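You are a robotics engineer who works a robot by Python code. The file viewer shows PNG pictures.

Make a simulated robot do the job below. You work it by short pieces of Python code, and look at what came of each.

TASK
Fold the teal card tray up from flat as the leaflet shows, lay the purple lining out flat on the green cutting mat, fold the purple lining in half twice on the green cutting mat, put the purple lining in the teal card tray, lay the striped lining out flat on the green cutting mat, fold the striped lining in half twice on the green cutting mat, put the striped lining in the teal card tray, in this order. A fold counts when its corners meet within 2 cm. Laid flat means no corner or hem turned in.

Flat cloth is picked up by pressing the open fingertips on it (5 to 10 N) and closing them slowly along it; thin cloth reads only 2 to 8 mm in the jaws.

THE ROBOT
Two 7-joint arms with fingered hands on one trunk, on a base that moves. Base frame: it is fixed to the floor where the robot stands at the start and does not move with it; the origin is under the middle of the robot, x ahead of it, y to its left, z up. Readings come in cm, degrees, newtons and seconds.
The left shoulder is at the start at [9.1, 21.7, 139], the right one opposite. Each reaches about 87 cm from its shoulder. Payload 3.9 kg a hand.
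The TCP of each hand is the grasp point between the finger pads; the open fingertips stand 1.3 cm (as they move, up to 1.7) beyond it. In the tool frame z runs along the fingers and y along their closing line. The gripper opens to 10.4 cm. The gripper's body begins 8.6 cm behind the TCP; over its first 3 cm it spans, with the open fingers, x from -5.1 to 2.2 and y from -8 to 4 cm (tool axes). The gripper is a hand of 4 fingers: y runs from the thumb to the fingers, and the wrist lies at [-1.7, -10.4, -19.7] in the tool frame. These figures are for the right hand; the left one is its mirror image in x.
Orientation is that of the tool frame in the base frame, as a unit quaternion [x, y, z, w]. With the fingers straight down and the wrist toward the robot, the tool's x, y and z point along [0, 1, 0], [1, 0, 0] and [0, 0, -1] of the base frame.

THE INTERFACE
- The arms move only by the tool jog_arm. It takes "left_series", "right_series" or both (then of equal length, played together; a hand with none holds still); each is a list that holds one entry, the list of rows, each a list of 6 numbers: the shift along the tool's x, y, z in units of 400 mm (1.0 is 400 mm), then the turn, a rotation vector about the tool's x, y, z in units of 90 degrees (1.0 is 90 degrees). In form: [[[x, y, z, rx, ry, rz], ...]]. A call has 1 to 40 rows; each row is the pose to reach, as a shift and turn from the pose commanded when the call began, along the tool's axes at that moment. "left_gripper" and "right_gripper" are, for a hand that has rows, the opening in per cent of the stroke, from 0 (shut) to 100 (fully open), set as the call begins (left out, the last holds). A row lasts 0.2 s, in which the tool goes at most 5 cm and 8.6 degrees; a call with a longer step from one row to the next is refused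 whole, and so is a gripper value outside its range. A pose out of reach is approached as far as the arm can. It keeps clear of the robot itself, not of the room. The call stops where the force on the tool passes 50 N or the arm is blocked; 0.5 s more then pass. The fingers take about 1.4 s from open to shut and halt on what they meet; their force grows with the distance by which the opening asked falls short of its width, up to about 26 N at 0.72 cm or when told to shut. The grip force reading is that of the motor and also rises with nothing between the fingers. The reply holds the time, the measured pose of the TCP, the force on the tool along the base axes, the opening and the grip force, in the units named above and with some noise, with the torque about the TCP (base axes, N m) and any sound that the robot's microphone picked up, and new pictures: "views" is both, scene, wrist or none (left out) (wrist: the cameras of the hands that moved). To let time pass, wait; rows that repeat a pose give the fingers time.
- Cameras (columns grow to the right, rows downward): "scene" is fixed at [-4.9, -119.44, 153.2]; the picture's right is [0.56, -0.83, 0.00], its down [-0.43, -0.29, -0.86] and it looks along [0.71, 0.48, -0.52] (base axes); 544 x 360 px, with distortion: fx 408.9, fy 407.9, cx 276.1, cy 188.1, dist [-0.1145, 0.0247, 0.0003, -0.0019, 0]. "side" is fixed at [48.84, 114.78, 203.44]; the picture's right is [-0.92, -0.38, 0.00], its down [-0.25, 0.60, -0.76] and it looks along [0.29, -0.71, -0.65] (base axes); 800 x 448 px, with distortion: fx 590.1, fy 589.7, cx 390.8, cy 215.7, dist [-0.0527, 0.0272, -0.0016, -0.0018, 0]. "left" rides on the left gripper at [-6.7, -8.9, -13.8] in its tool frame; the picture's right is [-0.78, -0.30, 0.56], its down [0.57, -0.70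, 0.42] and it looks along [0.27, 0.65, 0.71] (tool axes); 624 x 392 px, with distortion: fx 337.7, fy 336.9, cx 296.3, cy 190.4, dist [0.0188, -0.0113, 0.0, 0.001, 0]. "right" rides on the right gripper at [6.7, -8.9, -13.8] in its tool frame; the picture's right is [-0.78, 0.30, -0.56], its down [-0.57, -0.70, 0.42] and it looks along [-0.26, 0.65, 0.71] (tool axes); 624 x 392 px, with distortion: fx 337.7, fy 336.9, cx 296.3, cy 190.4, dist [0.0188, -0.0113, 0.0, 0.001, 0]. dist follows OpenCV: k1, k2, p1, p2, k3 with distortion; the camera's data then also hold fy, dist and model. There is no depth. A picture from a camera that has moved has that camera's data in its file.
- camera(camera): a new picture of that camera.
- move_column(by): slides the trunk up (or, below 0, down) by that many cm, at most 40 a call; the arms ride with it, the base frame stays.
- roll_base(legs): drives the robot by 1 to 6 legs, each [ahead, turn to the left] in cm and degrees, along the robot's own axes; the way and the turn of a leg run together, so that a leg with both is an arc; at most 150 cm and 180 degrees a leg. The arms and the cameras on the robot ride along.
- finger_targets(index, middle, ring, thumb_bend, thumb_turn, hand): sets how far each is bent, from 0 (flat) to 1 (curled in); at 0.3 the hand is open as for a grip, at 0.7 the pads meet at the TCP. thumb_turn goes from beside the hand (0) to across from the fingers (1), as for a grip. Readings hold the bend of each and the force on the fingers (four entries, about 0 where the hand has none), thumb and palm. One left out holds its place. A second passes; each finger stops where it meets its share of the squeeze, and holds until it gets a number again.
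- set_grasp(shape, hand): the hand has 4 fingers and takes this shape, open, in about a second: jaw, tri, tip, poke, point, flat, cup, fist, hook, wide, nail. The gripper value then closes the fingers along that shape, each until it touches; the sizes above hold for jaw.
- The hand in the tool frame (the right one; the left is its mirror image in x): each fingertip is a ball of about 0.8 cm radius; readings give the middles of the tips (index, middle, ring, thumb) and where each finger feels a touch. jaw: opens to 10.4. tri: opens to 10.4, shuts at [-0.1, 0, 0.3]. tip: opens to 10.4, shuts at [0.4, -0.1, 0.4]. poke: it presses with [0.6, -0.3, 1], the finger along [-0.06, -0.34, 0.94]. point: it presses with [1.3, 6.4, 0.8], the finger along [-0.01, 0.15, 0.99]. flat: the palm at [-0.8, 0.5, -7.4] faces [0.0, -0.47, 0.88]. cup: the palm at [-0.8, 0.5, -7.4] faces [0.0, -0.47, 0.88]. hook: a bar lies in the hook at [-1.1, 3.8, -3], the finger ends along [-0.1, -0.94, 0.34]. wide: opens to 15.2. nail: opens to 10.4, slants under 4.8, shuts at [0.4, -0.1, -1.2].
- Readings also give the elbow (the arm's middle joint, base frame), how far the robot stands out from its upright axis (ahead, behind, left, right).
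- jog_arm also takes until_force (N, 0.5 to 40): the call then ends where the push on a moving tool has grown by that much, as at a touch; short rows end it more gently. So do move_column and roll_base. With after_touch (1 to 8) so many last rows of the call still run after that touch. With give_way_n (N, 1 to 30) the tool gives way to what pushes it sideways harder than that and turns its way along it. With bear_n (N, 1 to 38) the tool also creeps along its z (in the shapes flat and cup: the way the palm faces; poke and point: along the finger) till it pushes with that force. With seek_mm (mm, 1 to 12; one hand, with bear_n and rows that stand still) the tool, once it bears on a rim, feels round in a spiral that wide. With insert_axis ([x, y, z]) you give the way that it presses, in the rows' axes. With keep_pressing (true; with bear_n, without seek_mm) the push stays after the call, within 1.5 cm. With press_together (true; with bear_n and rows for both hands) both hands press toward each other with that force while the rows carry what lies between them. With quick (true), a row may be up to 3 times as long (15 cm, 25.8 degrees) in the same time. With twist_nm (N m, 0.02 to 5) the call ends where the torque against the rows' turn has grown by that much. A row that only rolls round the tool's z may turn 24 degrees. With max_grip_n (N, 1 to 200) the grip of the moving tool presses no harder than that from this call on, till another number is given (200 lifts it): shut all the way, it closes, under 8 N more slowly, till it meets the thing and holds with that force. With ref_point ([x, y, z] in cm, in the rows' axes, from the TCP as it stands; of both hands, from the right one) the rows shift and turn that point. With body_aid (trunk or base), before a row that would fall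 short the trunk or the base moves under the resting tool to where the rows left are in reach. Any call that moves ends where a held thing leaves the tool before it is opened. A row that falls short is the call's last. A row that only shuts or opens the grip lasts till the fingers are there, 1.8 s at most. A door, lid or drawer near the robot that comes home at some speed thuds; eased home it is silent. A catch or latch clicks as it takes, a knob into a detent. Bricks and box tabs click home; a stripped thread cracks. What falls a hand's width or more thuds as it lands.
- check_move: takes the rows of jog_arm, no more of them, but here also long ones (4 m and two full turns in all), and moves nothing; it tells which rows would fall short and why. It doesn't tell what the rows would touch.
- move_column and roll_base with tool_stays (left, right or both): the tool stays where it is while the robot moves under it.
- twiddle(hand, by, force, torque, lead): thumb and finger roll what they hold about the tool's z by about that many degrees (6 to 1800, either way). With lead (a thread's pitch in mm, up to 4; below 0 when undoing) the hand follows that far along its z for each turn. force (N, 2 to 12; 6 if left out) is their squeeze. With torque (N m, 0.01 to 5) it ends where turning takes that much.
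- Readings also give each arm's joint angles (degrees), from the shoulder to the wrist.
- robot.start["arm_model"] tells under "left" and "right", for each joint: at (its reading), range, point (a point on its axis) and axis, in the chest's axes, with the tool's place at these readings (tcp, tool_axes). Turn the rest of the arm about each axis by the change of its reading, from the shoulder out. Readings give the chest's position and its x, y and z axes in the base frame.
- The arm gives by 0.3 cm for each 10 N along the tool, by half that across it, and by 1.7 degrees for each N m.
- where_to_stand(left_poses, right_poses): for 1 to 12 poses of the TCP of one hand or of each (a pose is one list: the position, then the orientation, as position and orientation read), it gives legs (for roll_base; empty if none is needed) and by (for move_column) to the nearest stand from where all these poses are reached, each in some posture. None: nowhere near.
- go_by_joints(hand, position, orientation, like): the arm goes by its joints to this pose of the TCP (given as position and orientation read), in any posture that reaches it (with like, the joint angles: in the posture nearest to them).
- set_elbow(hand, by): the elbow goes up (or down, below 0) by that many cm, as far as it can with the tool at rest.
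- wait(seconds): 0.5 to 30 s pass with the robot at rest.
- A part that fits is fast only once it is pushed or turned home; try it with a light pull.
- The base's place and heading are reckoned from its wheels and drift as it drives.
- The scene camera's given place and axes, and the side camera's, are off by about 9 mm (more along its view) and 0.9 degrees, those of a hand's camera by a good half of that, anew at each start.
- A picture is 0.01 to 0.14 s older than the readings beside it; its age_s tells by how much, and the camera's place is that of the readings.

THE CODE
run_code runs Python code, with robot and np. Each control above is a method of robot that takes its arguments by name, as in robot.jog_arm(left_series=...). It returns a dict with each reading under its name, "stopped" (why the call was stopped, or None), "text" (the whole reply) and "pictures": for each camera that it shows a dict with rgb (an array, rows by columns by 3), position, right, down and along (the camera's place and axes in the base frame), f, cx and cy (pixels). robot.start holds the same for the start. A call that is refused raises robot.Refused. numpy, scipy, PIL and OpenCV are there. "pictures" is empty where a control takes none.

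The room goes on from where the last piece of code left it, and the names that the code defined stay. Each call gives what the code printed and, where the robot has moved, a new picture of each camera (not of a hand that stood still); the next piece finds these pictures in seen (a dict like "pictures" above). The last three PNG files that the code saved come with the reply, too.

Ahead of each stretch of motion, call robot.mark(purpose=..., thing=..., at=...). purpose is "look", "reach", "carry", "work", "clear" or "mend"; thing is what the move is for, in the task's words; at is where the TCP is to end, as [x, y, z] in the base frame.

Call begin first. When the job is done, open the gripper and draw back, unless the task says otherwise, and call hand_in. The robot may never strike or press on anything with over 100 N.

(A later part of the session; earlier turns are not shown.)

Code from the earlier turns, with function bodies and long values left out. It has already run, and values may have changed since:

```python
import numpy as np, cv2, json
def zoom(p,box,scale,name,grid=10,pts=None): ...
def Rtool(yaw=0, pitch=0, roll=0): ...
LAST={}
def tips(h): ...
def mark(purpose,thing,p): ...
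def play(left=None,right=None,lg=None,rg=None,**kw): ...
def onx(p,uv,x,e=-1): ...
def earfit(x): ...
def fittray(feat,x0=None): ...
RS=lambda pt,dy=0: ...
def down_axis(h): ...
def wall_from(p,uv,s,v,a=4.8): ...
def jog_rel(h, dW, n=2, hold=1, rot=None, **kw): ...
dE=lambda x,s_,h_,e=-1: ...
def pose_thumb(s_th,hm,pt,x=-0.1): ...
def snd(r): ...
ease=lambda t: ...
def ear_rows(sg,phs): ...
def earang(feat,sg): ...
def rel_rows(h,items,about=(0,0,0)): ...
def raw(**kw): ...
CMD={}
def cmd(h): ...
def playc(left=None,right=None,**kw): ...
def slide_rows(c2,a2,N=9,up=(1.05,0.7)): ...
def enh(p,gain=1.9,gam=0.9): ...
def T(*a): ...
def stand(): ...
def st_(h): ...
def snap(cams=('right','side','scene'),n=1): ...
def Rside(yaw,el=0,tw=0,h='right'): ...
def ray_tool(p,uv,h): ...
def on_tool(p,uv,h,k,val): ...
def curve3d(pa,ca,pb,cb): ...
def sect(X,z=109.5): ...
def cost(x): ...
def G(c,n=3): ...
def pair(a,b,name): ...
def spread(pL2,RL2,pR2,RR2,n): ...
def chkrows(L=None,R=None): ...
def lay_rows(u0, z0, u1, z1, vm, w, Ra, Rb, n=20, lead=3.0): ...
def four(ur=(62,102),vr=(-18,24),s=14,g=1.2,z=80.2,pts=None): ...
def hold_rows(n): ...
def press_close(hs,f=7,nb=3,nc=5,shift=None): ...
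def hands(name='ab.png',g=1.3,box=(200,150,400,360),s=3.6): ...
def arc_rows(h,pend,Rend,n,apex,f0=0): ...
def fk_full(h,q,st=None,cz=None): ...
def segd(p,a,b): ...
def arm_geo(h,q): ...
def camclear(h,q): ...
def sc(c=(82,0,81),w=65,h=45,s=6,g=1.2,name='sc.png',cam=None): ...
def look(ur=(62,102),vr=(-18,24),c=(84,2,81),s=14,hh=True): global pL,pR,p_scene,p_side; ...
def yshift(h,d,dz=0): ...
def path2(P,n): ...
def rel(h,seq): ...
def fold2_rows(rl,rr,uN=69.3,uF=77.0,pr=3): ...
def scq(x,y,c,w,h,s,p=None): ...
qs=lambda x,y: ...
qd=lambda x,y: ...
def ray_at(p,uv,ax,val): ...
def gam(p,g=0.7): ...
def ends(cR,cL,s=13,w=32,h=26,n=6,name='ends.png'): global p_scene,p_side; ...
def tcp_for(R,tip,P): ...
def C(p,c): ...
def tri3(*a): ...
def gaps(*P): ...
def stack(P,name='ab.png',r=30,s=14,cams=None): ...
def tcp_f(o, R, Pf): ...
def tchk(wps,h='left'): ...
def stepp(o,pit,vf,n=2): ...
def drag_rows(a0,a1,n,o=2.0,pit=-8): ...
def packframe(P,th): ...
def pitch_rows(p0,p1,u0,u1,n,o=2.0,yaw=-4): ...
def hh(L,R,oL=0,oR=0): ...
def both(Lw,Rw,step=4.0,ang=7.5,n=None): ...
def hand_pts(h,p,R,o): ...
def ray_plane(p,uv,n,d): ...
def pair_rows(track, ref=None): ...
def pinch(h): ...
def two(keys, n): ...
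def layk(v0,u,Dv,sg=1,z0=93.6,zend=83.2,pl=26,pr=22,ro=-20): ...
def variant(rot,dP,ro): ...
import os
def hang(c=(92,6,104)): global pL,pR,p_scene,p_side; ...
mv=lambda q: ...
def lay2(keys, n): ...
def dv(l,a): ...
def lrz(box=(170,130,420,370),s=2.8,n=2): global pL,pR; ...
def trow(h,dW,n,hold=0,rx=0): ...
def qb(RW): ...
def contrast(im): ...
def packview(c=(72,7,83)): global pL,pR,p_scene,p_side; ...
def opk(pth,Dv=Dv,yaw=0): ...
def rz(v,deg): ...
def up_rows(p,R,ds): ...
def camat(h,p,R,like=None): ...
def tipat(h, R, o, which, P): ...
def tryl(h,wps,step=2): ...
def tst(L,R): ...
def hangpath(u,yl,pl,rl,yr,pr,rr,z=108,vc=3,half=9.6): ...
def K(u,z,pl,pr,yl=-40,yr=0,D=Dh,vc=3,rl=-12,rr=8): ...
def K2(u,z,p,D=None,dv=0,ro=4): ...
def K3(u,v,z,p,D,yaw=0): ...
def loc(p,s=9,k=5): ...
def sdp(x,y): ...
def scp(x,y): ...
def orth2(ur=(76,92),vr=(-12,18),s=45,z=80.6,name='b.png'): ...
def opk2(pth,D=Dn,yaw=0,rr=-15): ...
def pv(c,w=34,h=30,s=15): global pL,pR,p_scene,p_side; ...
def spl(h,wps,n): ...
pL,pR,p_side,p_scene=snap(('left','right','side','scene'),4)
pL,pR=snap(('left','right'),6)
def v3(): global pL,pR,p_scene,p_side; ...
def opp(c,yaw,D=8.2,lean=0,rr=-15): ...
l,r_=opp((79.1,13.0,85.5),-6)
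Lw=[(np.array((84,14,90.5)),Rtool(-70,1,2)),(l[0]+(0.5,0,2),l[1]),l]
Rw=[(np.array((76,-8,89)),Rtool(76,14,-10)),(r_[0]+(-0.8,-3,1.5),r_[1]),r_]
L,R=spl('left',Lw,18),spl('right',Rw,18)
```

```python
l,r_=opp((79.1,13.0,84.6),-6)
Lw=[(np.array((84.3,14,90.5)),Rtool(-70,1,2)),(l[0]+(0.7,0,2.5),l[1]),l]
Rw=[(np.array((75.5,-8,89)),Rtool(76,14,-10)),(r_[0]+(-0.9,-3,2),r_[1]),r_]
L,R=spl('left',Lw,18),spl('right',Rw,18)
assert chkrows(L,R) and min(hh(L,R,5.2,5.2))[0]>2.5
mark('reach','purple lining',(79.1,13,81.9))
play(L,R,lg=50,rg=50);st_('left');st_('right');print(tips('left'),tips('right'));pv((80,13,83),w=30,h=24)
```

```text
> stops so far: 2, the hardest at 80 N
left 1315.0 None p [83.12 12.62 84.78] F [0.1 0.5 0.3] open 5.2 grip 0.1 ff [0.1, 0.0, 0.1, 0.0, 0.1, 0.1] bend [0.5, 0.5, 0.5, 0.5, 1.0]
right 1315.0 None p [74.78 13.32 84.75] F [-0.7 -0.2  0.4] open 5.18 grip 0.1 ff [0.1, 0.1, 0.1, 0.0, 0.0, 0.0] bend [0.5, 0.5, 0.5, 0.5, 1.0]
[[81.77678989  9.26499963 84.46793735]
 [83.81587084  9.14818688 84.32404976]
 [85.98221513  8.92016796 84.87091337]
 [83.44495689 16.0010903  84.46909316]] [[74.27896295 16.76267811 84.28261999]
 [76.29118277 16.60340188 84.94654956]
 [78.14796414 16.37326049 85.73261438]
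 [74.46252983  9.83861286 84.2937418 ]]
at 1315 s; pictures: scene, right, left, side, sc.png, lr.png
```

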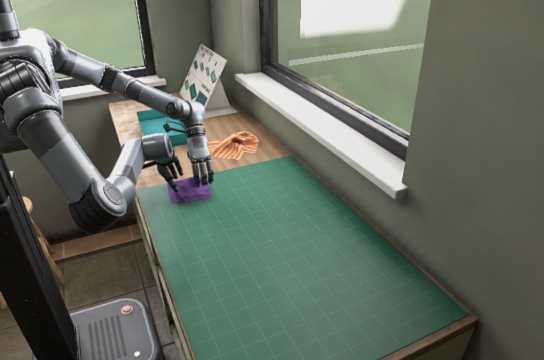

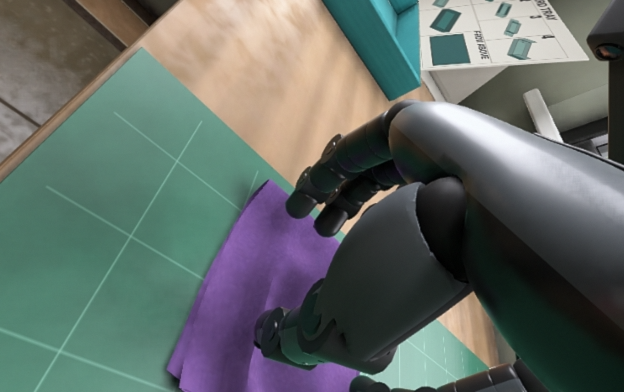

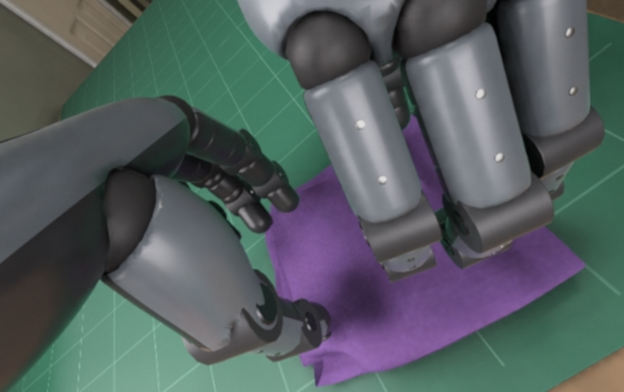

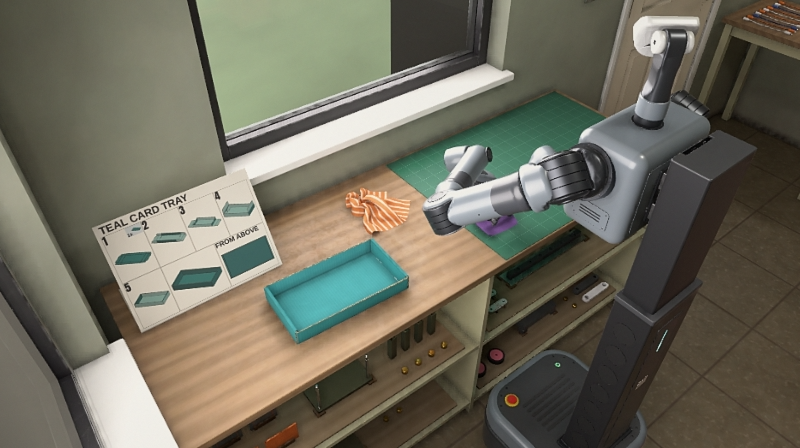

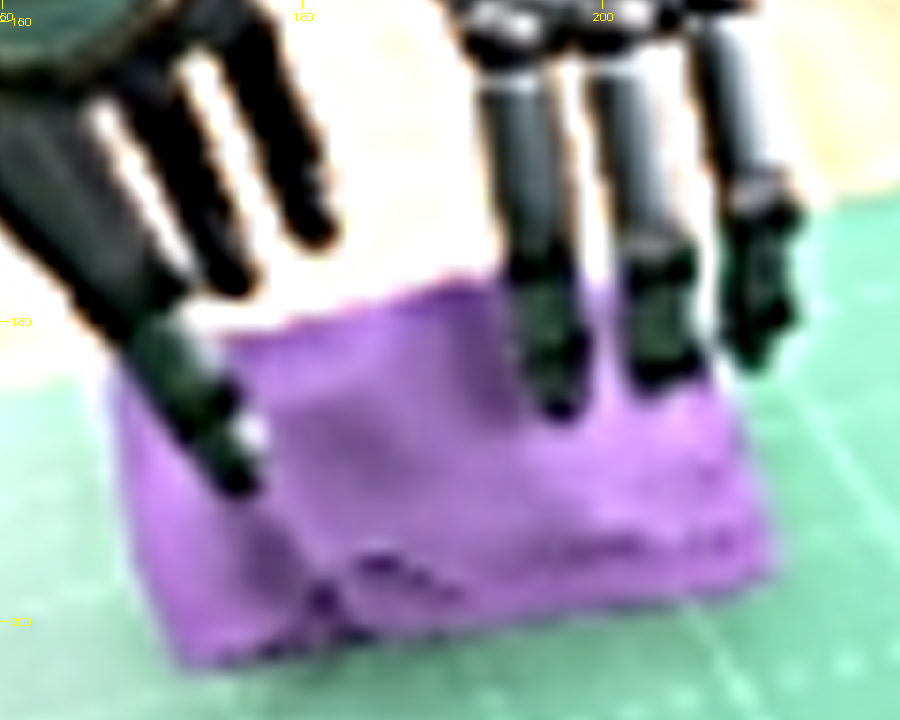

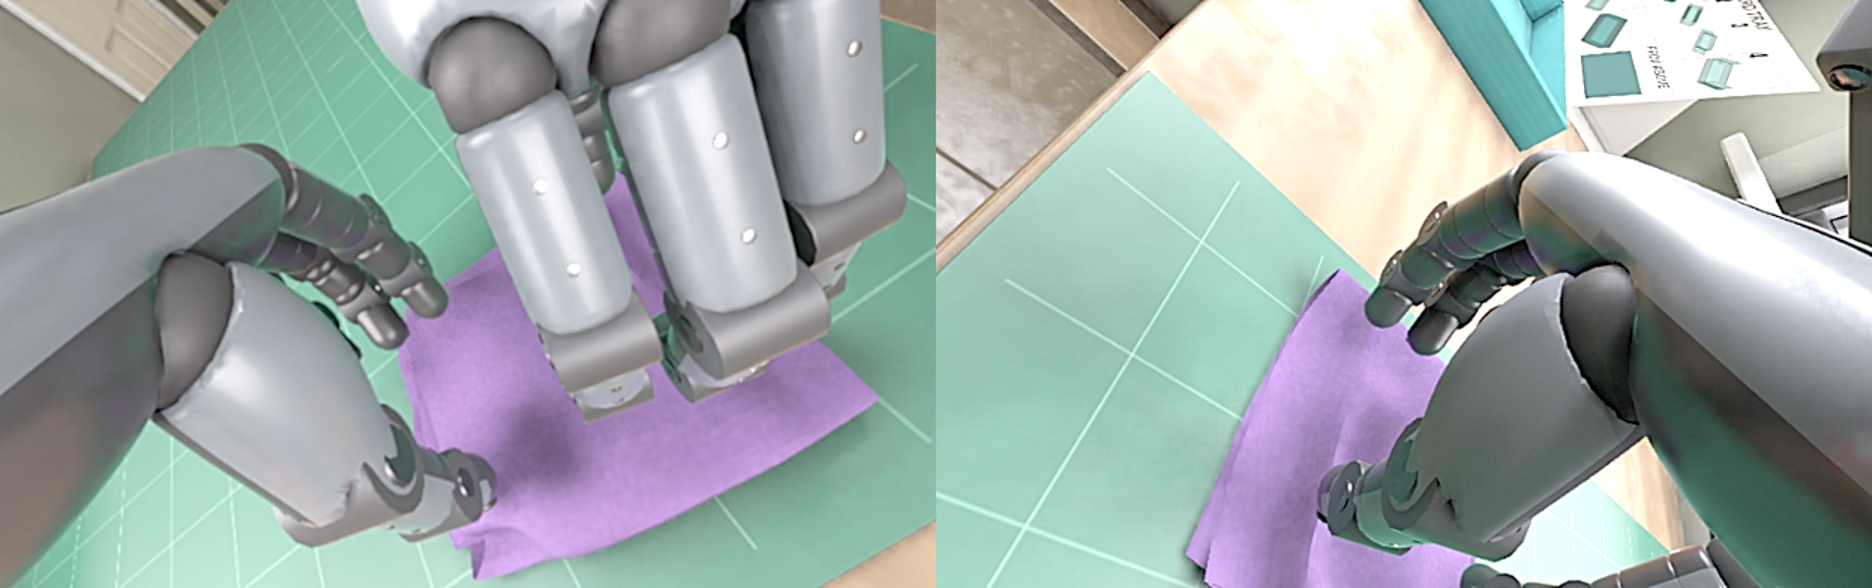

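```python
print('near nose',T((pL,(584,266)),(pR,(270,180))))
l,r_=opp((79.35,13.0,82.05),-6,D=8.1)
L,R=spl('left',[l],5),spl('right',[r_],5)
assert chkrows(L,R);print(hh(L,R,5.2,5.2)[-1])
play(L,R);st_('left');st_('right')
r=raw(left_series=hold_rows(3),right_series=hold_rows(3),bear_n=6);CMD['left']=CMD['right']=None;st_('left');st_('right');print(tips('left'),tips('right'));pv((80,13,83),w=30,h=24)
```

```text
near nose (array([73.7, 19.4, 81.6]), array([[-6.4,  0. ],
       [-0.9, -2.7]]))
(2.8, 29, 19)
  > stops so far: 2, the hardest at 80 N
left 1316.3 None p [83.41 12.64 81.87] F [-0.3  0.1  0.5] open 5.2 grip 0.0 ff [0.0, 0.0, 0.1, 0.1, 0.1, 0.0] bend [0.5, 0.5, 0.5, 0.5, 1.0]
right 1316.3 None p [75.45 13.29 82.05] F [-0.3 -0.3  0.6] open 5.18 grip 0.2 ff [0.0, 0.0, 0.1, 0.0, 0.0, 0.0] bend [0.5, 0.5, 0.5, 0.5, 1.0]
  > stops so far: 2, the hardest at 80 N
left 1317.5 None p [83.39 12.59 81.73] F [0.  0.  5.8] open 5.21 grip 0.0 ff [0.0, 0.1, 0.1, 0.0, 0.0, 0.0] bend [0.5, 0.5, 0.5, 0.5, 1.0]
right 1317.5 None p [75.52 13.4  81.9 ] F [-1.2 -0.5  5.3] open 5.17 grip 0.1 ff [0.0, 0.0, 0.1, 0.1, 0.0, 0.0] bend [0.5, 0.5, 0.5, 0.5, 1.0]
[[82.05510033  9.23098997 81.44999194]
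 [84.19444882  9.22032178 81.44137567]
 [86.26226295  8.90014576 81.8465078 ]
 [83.72415247 16.0498398  81.40813538]] [[75.02966547 16.84678443 81.41196753]
 [77.04094221 16.68979996 82.07929186]
 [78.89657476 16.46278376 82.86896995]
 [75.20775314  9.92275963 81.46359472]]
at 1318 s; pictures: scene, right, left, side, sc.png, lr.png
```

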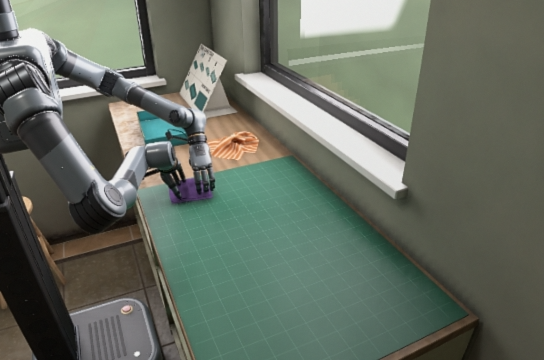

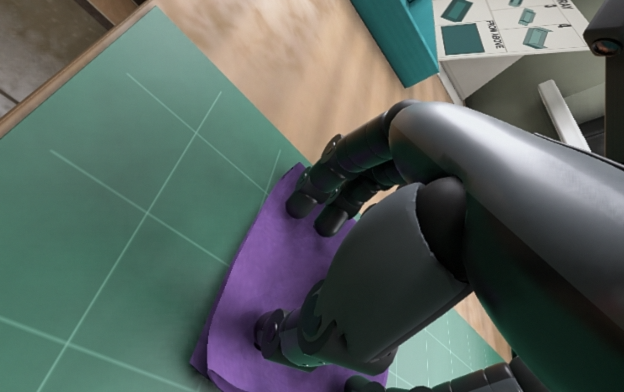

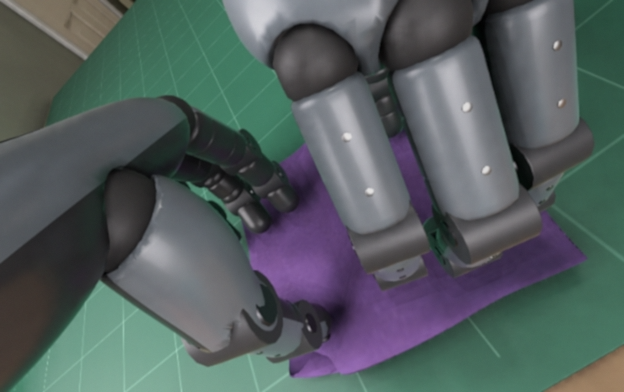

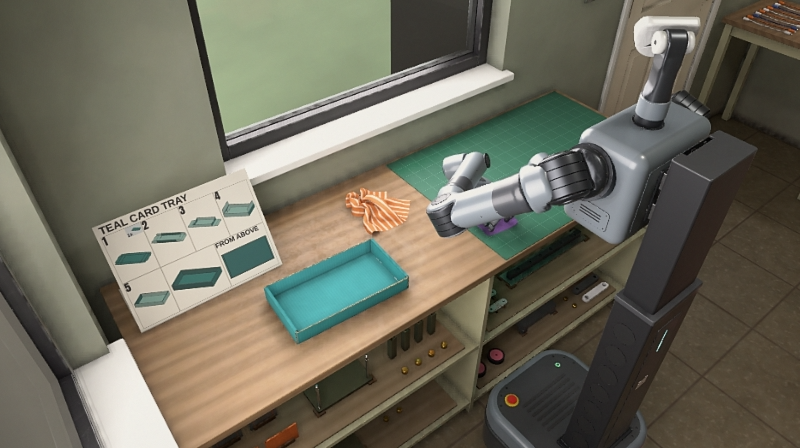

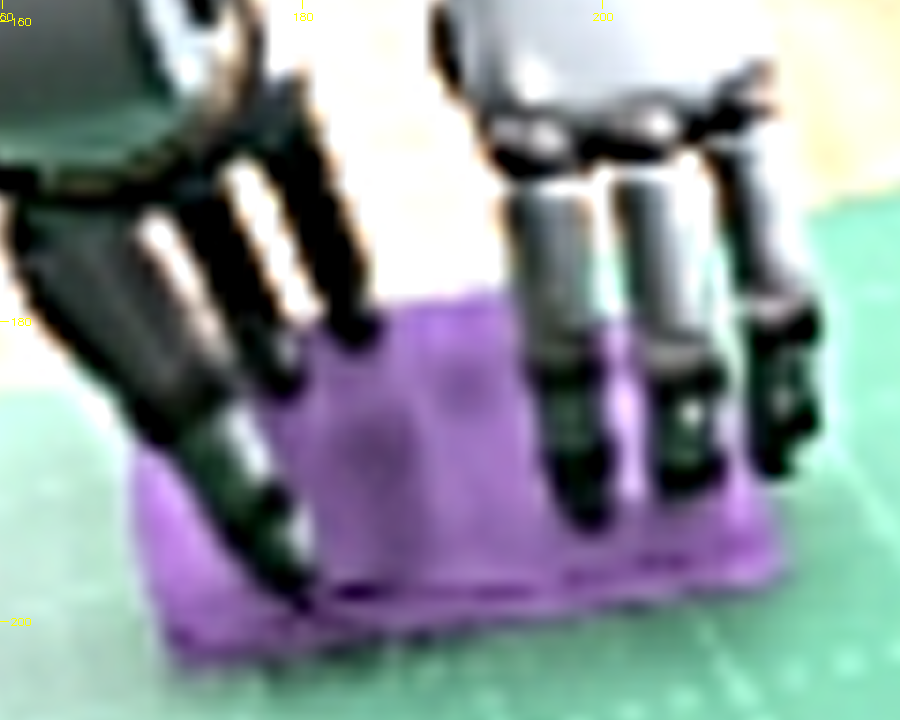

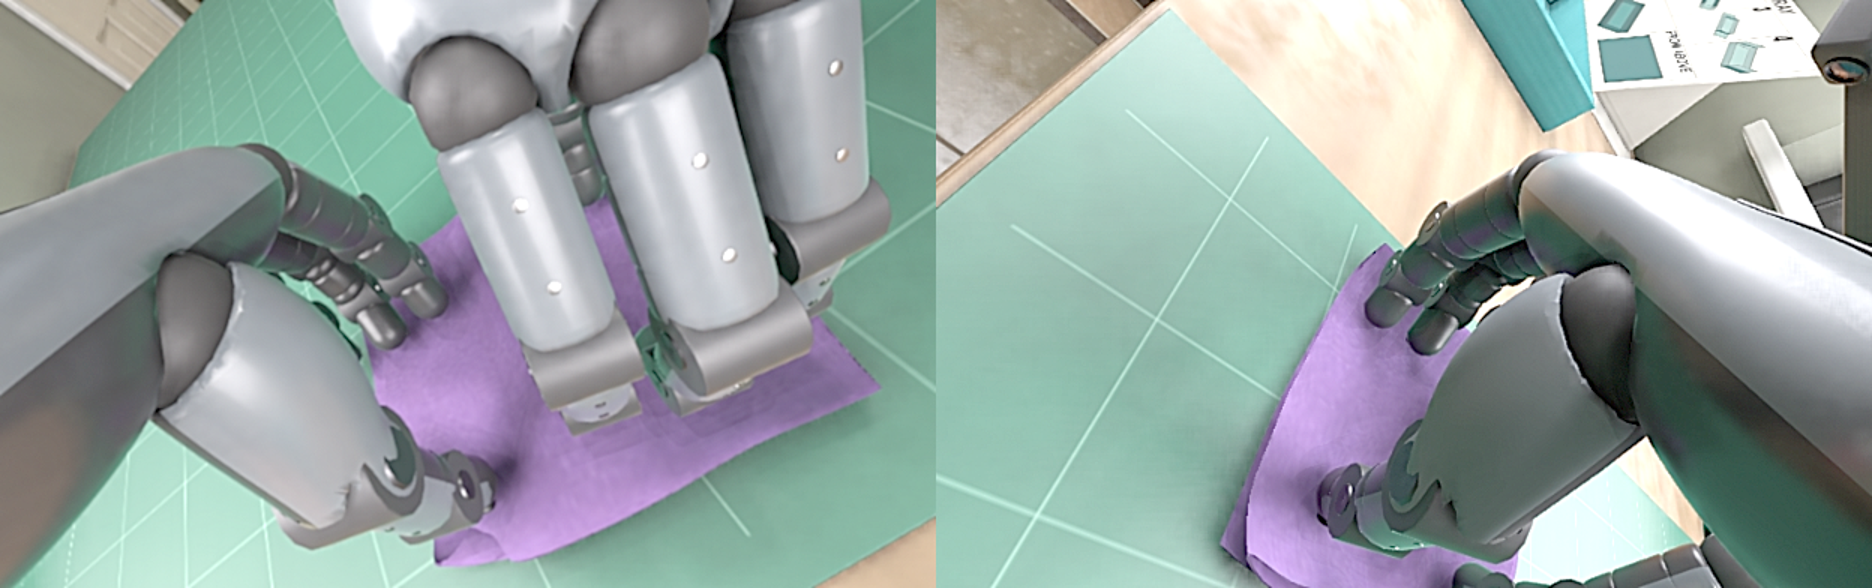

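```python
dW=np.array([-0.105,-0.995,0])*2.1
r=raw(left_series=trow('left',dW,6,4),right_series=trow('right',dW,6,4),left_gripper=0.,right_gripper=0.,bear_n=6);CMD['left']=CMD['right']=None;st_('left');st_('right');print(tips('left'),tips('right'));pv((80,11,83),w=30,h=24)
```

```text
> stops so far: 2, the hardest at 80 N
left 1320.1 None p [82.99 10.58 81.97] F [-0.4  1.1  6.4] open 0.11 grip 25.7 ff [0.0, 0.0, 0.0, 0.0, 0.1, 0.0] bend [0.7, 0.71, 0.72, 0.63, 1.0]
right 1320.1 None p [75.3  11.35 81.88] F [0.7 0.8 5.4] open 0.0 grip 26.5 ff [0.0, 0.0, 0.0, 0.0, 0.0, 0.0] bend [0.68, 0.7, 0.71, 0.7, 1.0]
[[82.28234712 10.45901618 81.5923919 ]
 [84.02013091 10.04591098 81.58520803]
 [85.8542256  10.19995554 81.88078705]
 [83.28320738 12.45091935 81.6359866 ]] [[74.86519223 12.61702446 81.37240007]
 [76.535342   11.66779375 81.80235446]
 [78.21167112 11.2855527  82.70673959]
 [75.39501099 10.33048545 81.69166706]]
at 1321 s; pictures: scene, right, left, side, sc.png, lr.png
```

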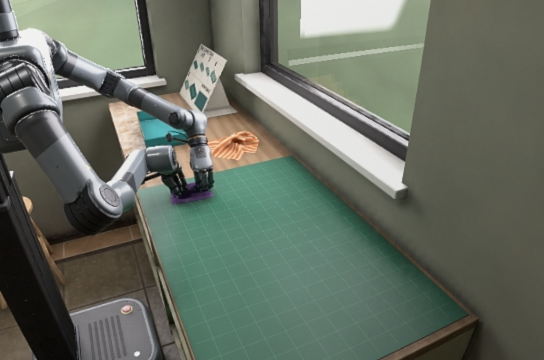

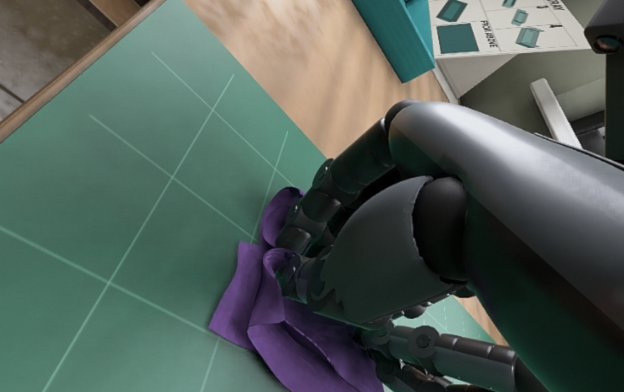

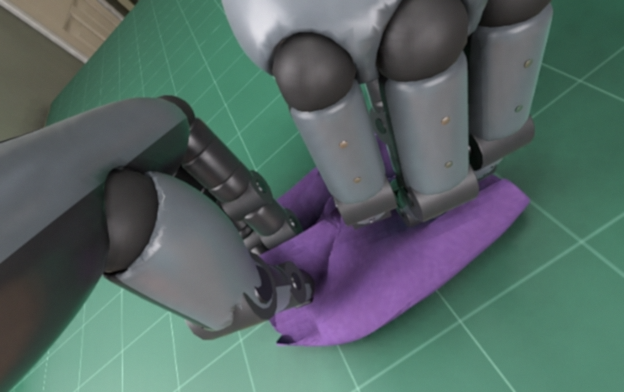

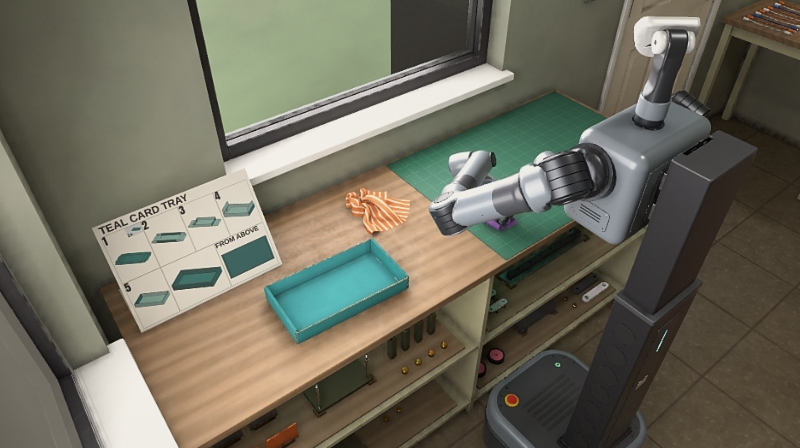

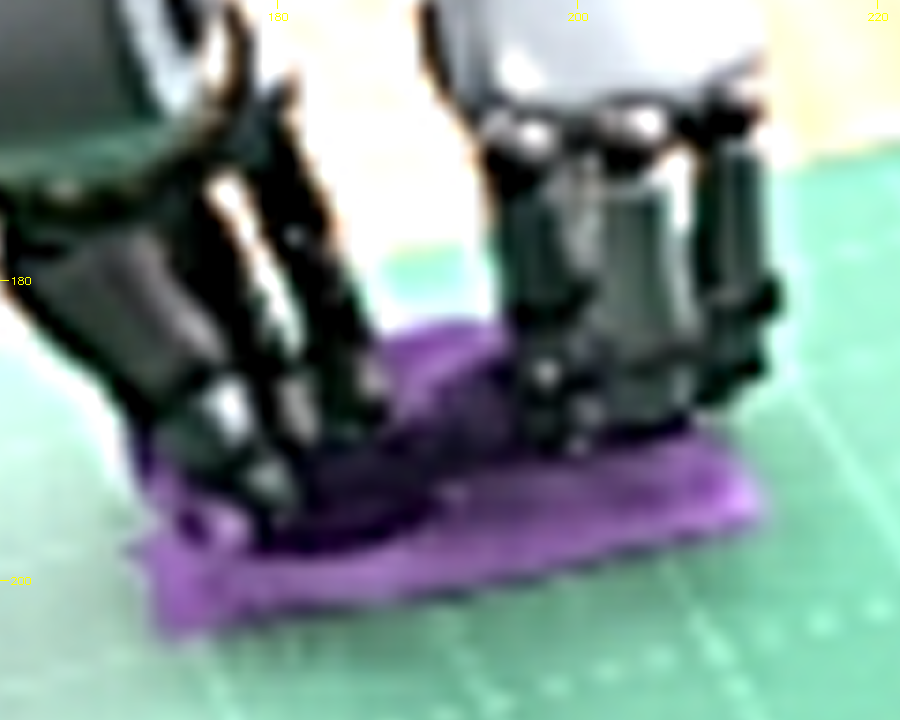

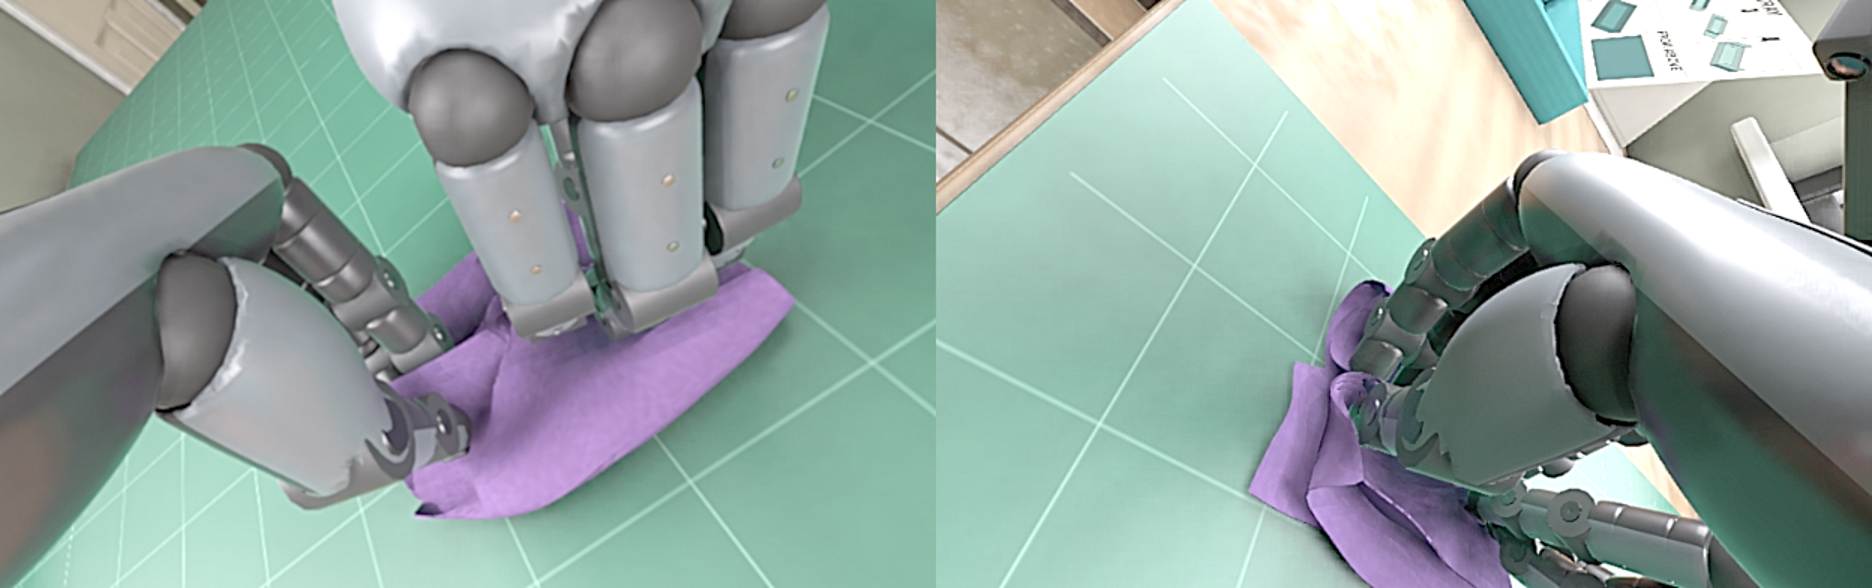

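```python
zoom(gam(enh(pR,1.6),.55),(190,170,400,392),4.2,'a_.png',20);zoom(gam(enh(pL,1.3),.6),(240,150,540,360),3.6,'b_.png',20);pair('a_.png','b_.png','b.png');os.remove('a_.png');os.remove('b_.png')
print(ray_at(pR,(209,329),2,80.3),ray_at(pR,(239,243),2,80.3),ray_at(pR,(249,327),2,81.2),ray_at(pR,(283,322),2,82))
```

```text
[72.7  6.8 80.3] [72.7 11.  80.3] [74.   7.3 81.2] [75.1  7.9 82. ]
at 1321 s; pictures: b.png
```

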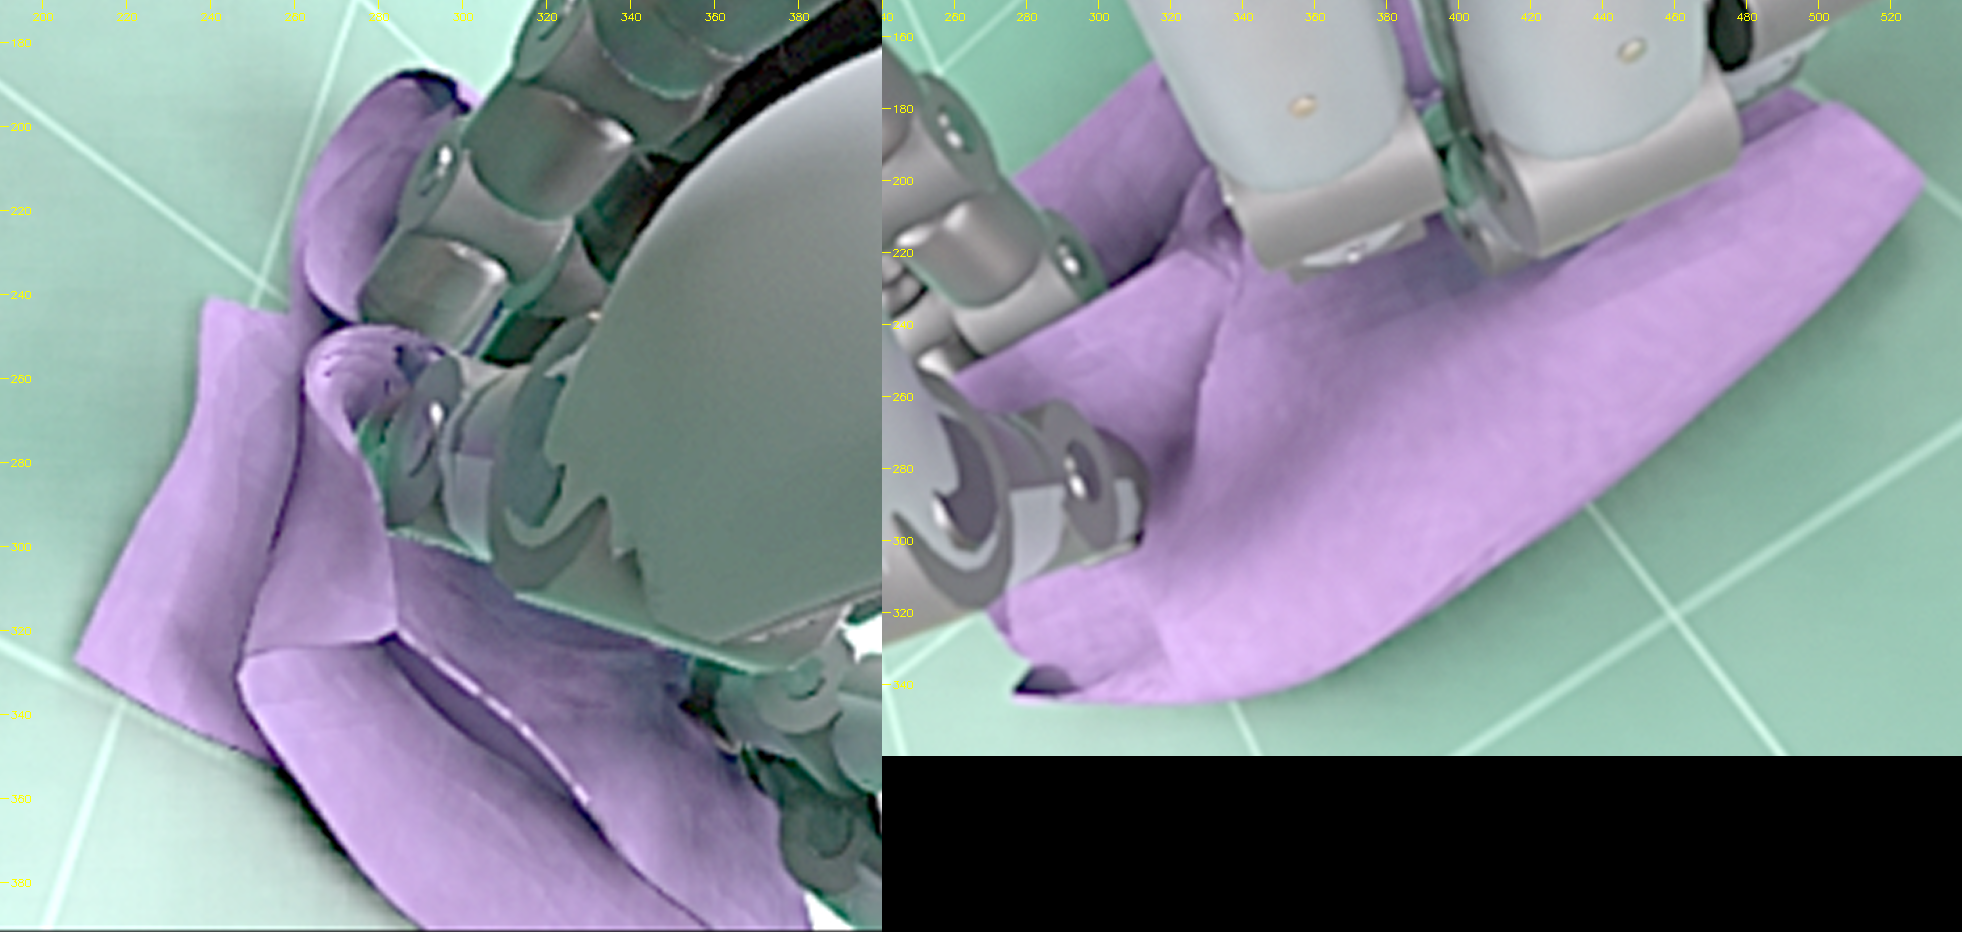

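```python
mark('carry','purple lining',(79.1,11,84.4))
(a,Ra),(b,Rb)=cmd('left'),cmd('right')
L,R=spl('left',[(a+(0,0,2.6),Ra)],5),spl('right',[(b+(0,0,2.6),Rb)],5)
r=play(L,R);print(r['stopped']);st_('left');st_('right');pv((80,11,83),w=30,h=24)
zoom(gam(enh(pR,1.6),.55),(190,170,400,392),4.2,'a_.png',20);zoom(gam(enh(pL,1.3),.6),(240,150,540,392),3.6,'b_.png',20);pair('a_.png','b_.png','b.png');os.remove('a_.png');os.remove('b_.png');os.remove('lr.png')
```

```text
> stops so far: 3, the hardest at 80 N
  > stopped in row 2 (left hand): the force on the tool passed its limit at 67 N (the readings are from after the stop); the commanded pose is now the measured one
stopped in row 2 (left hand): the force on the tool passed its limit at 67 N (the readings are from after the stop); the commanded pose is now the measured one
left 1321.4 stopped in row 2 (left hand): the force on the tool passed its limit at 67 N (the readings are from after the stop); the commanded pose is now the measured one p [83.04 10.55 82.21] F [-0.2 -0.6  3.6] open 0.0 grip 26.0 ff [0.0, 0.0, 0.1, 0.0, 0.0, 0.1] bend [0.7, 0.7, 0.72, 0.65, 1.0]
right 1321.4 stopped in row 2 (left hand): the force on the tool passed its limit at 67 N (the readings are from after the stop); the commanded pose is now the measured one p [75.32 11.18 81.93] F [-0.4 -0.1  1.8] open 0.0 grip 25.9 ff [0.0, 0.0, 0.0, 0.0, 0.0, 0.1] bend [0.71, 0.69, 0.71, 0.7, 1.0]
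at 1321 s; hardest force stop 67 N; pictures: scene, side, sc.png, b.png
```

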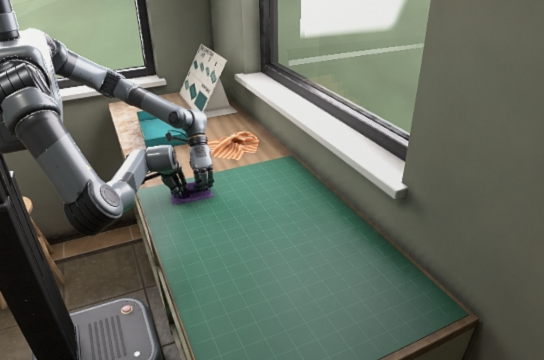

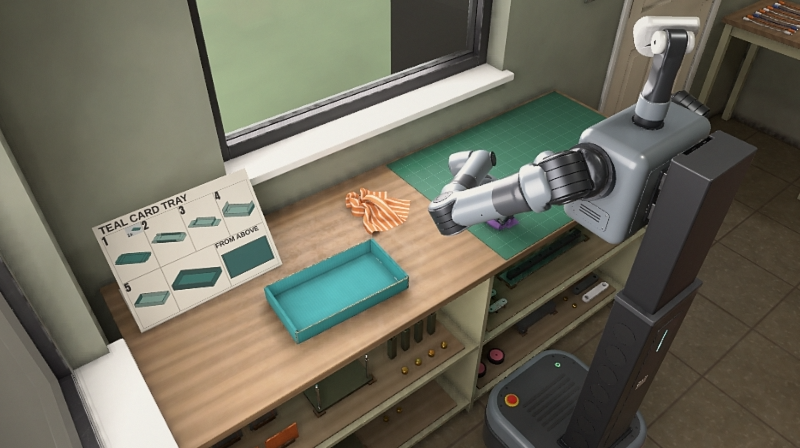

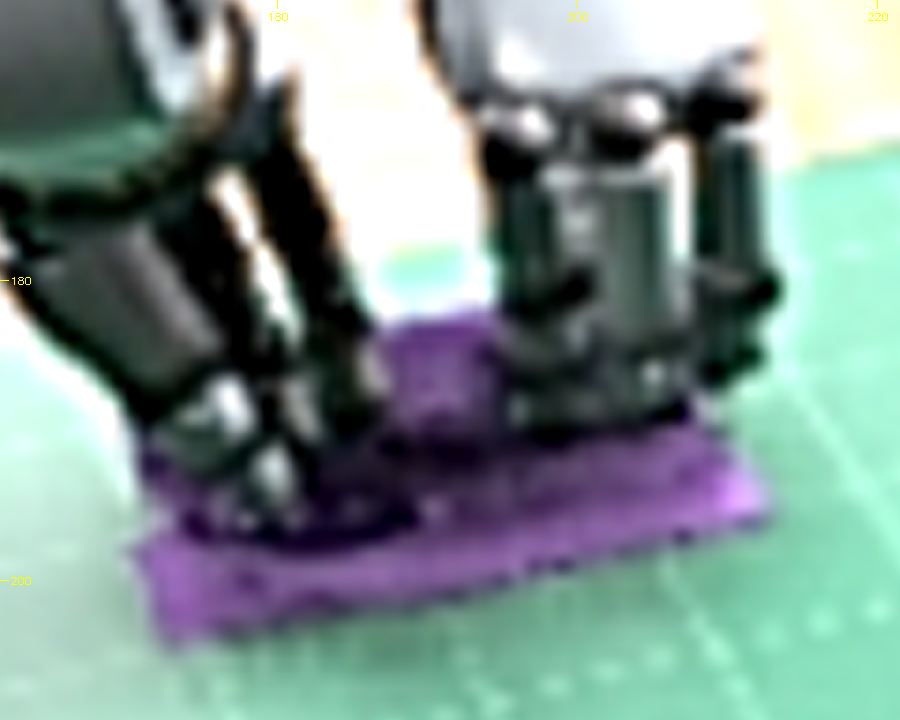

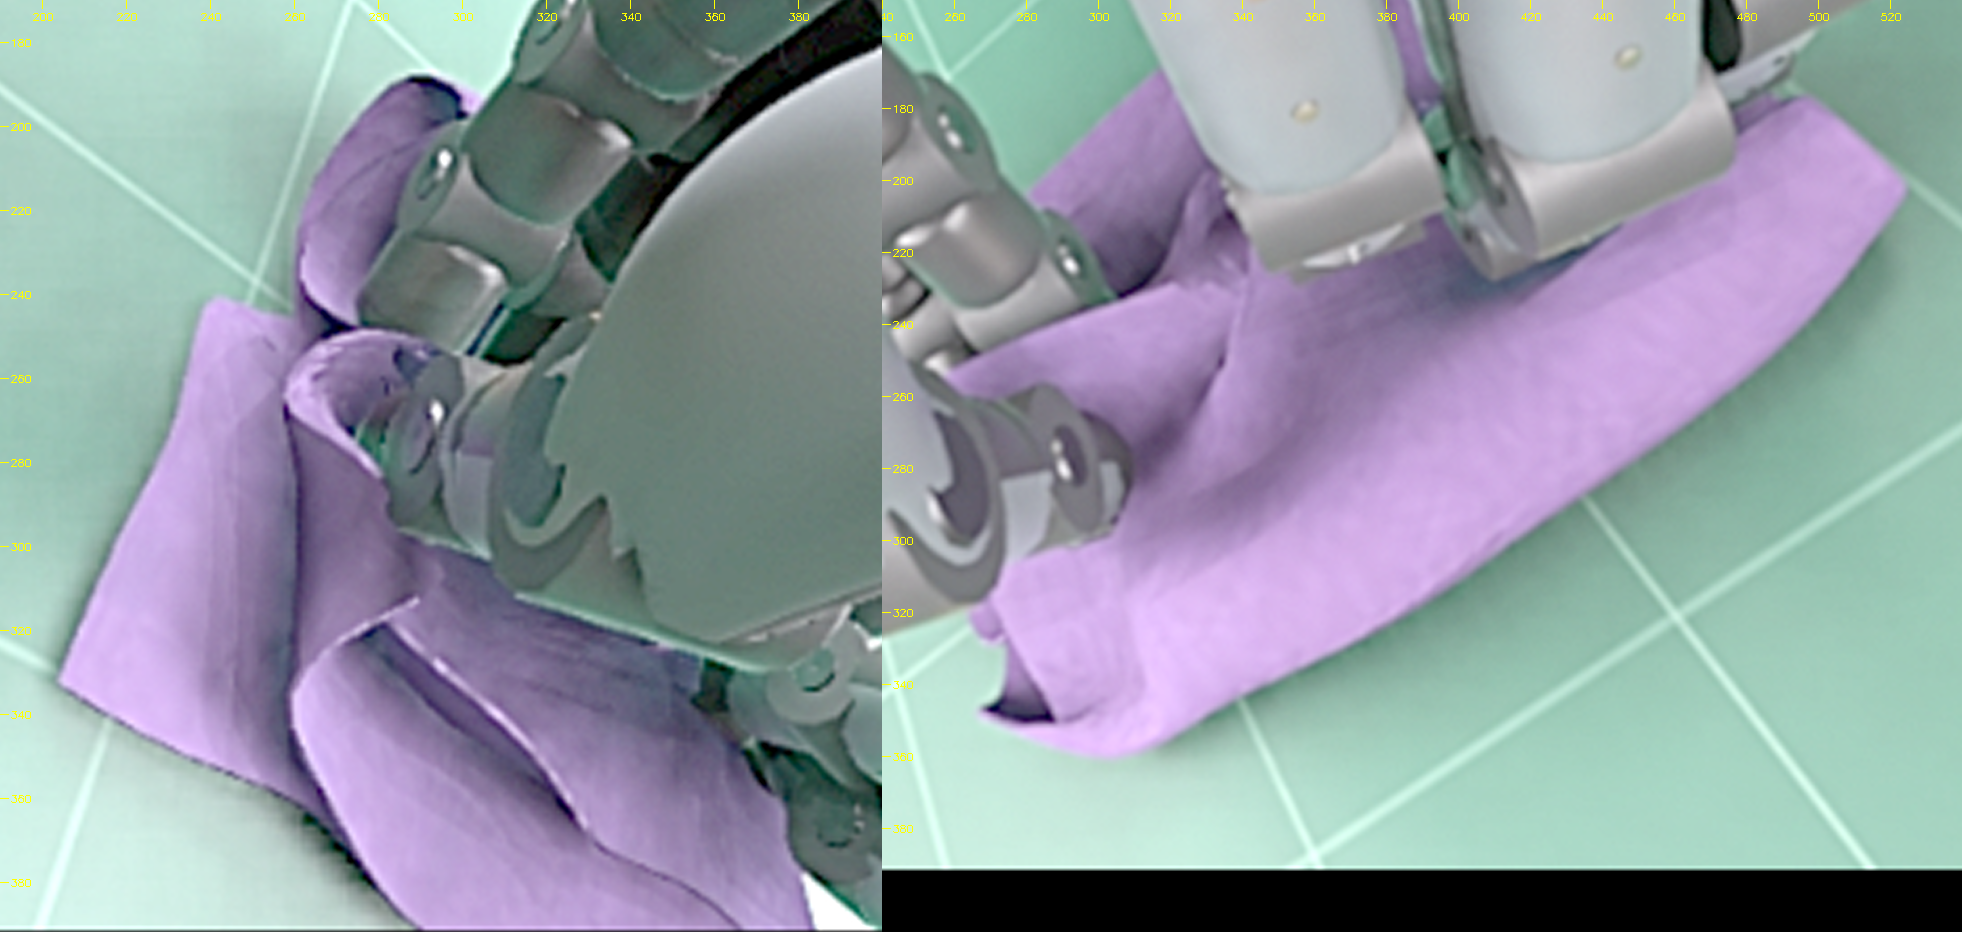

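```python
CMD['left']=CMD['right']=None
r=raw(left_series=trow('left',(-0.1,0,2.0),5),right_series=trow('right',(0.1,0,2.25),5));print(r['stopped']);CMD['left']=CMD['right']=None;st_('left');st_('right');pv((80,11,83),w=30,h=24)
zoom(gam(enh(pR,1.6),.55),(190,170,400,392),4.2,'a_.png',20);zoom(gam(enh(pL,1.3),.6),(240,150,540,392),3.6,'b_.png',20);pair('a_.png','b_.png','b.png');os.remove('a_.png');os.remove('b_.png');os.remove('lr.png')
```

```text
> stops so far: 3, the hardest at 80 N
None
left 1322.7 None p [82.83 10.79 84.07] F [-0.2 -0.6 -0.2] open 0.0 grip 25.9 ff [0.1, 0.0, 0.1, 0.0, 0.0, 0.0] bend [0.7, 0.71, 0.72, 0.65, 1.0]
right 1322.7 None p [75.4  11.28 84.17] F [ 0.3 -0.1  1.2] open 0.0 grip 25.8 ff [0.0, 0.1, 0.1, 0.1, 0.1, 0.0] bend [0.71, 0.69, 0.71, 0.7, 1.0]
at 1323 s; pictures: scene, right, left, side, sc.png, b.png
```

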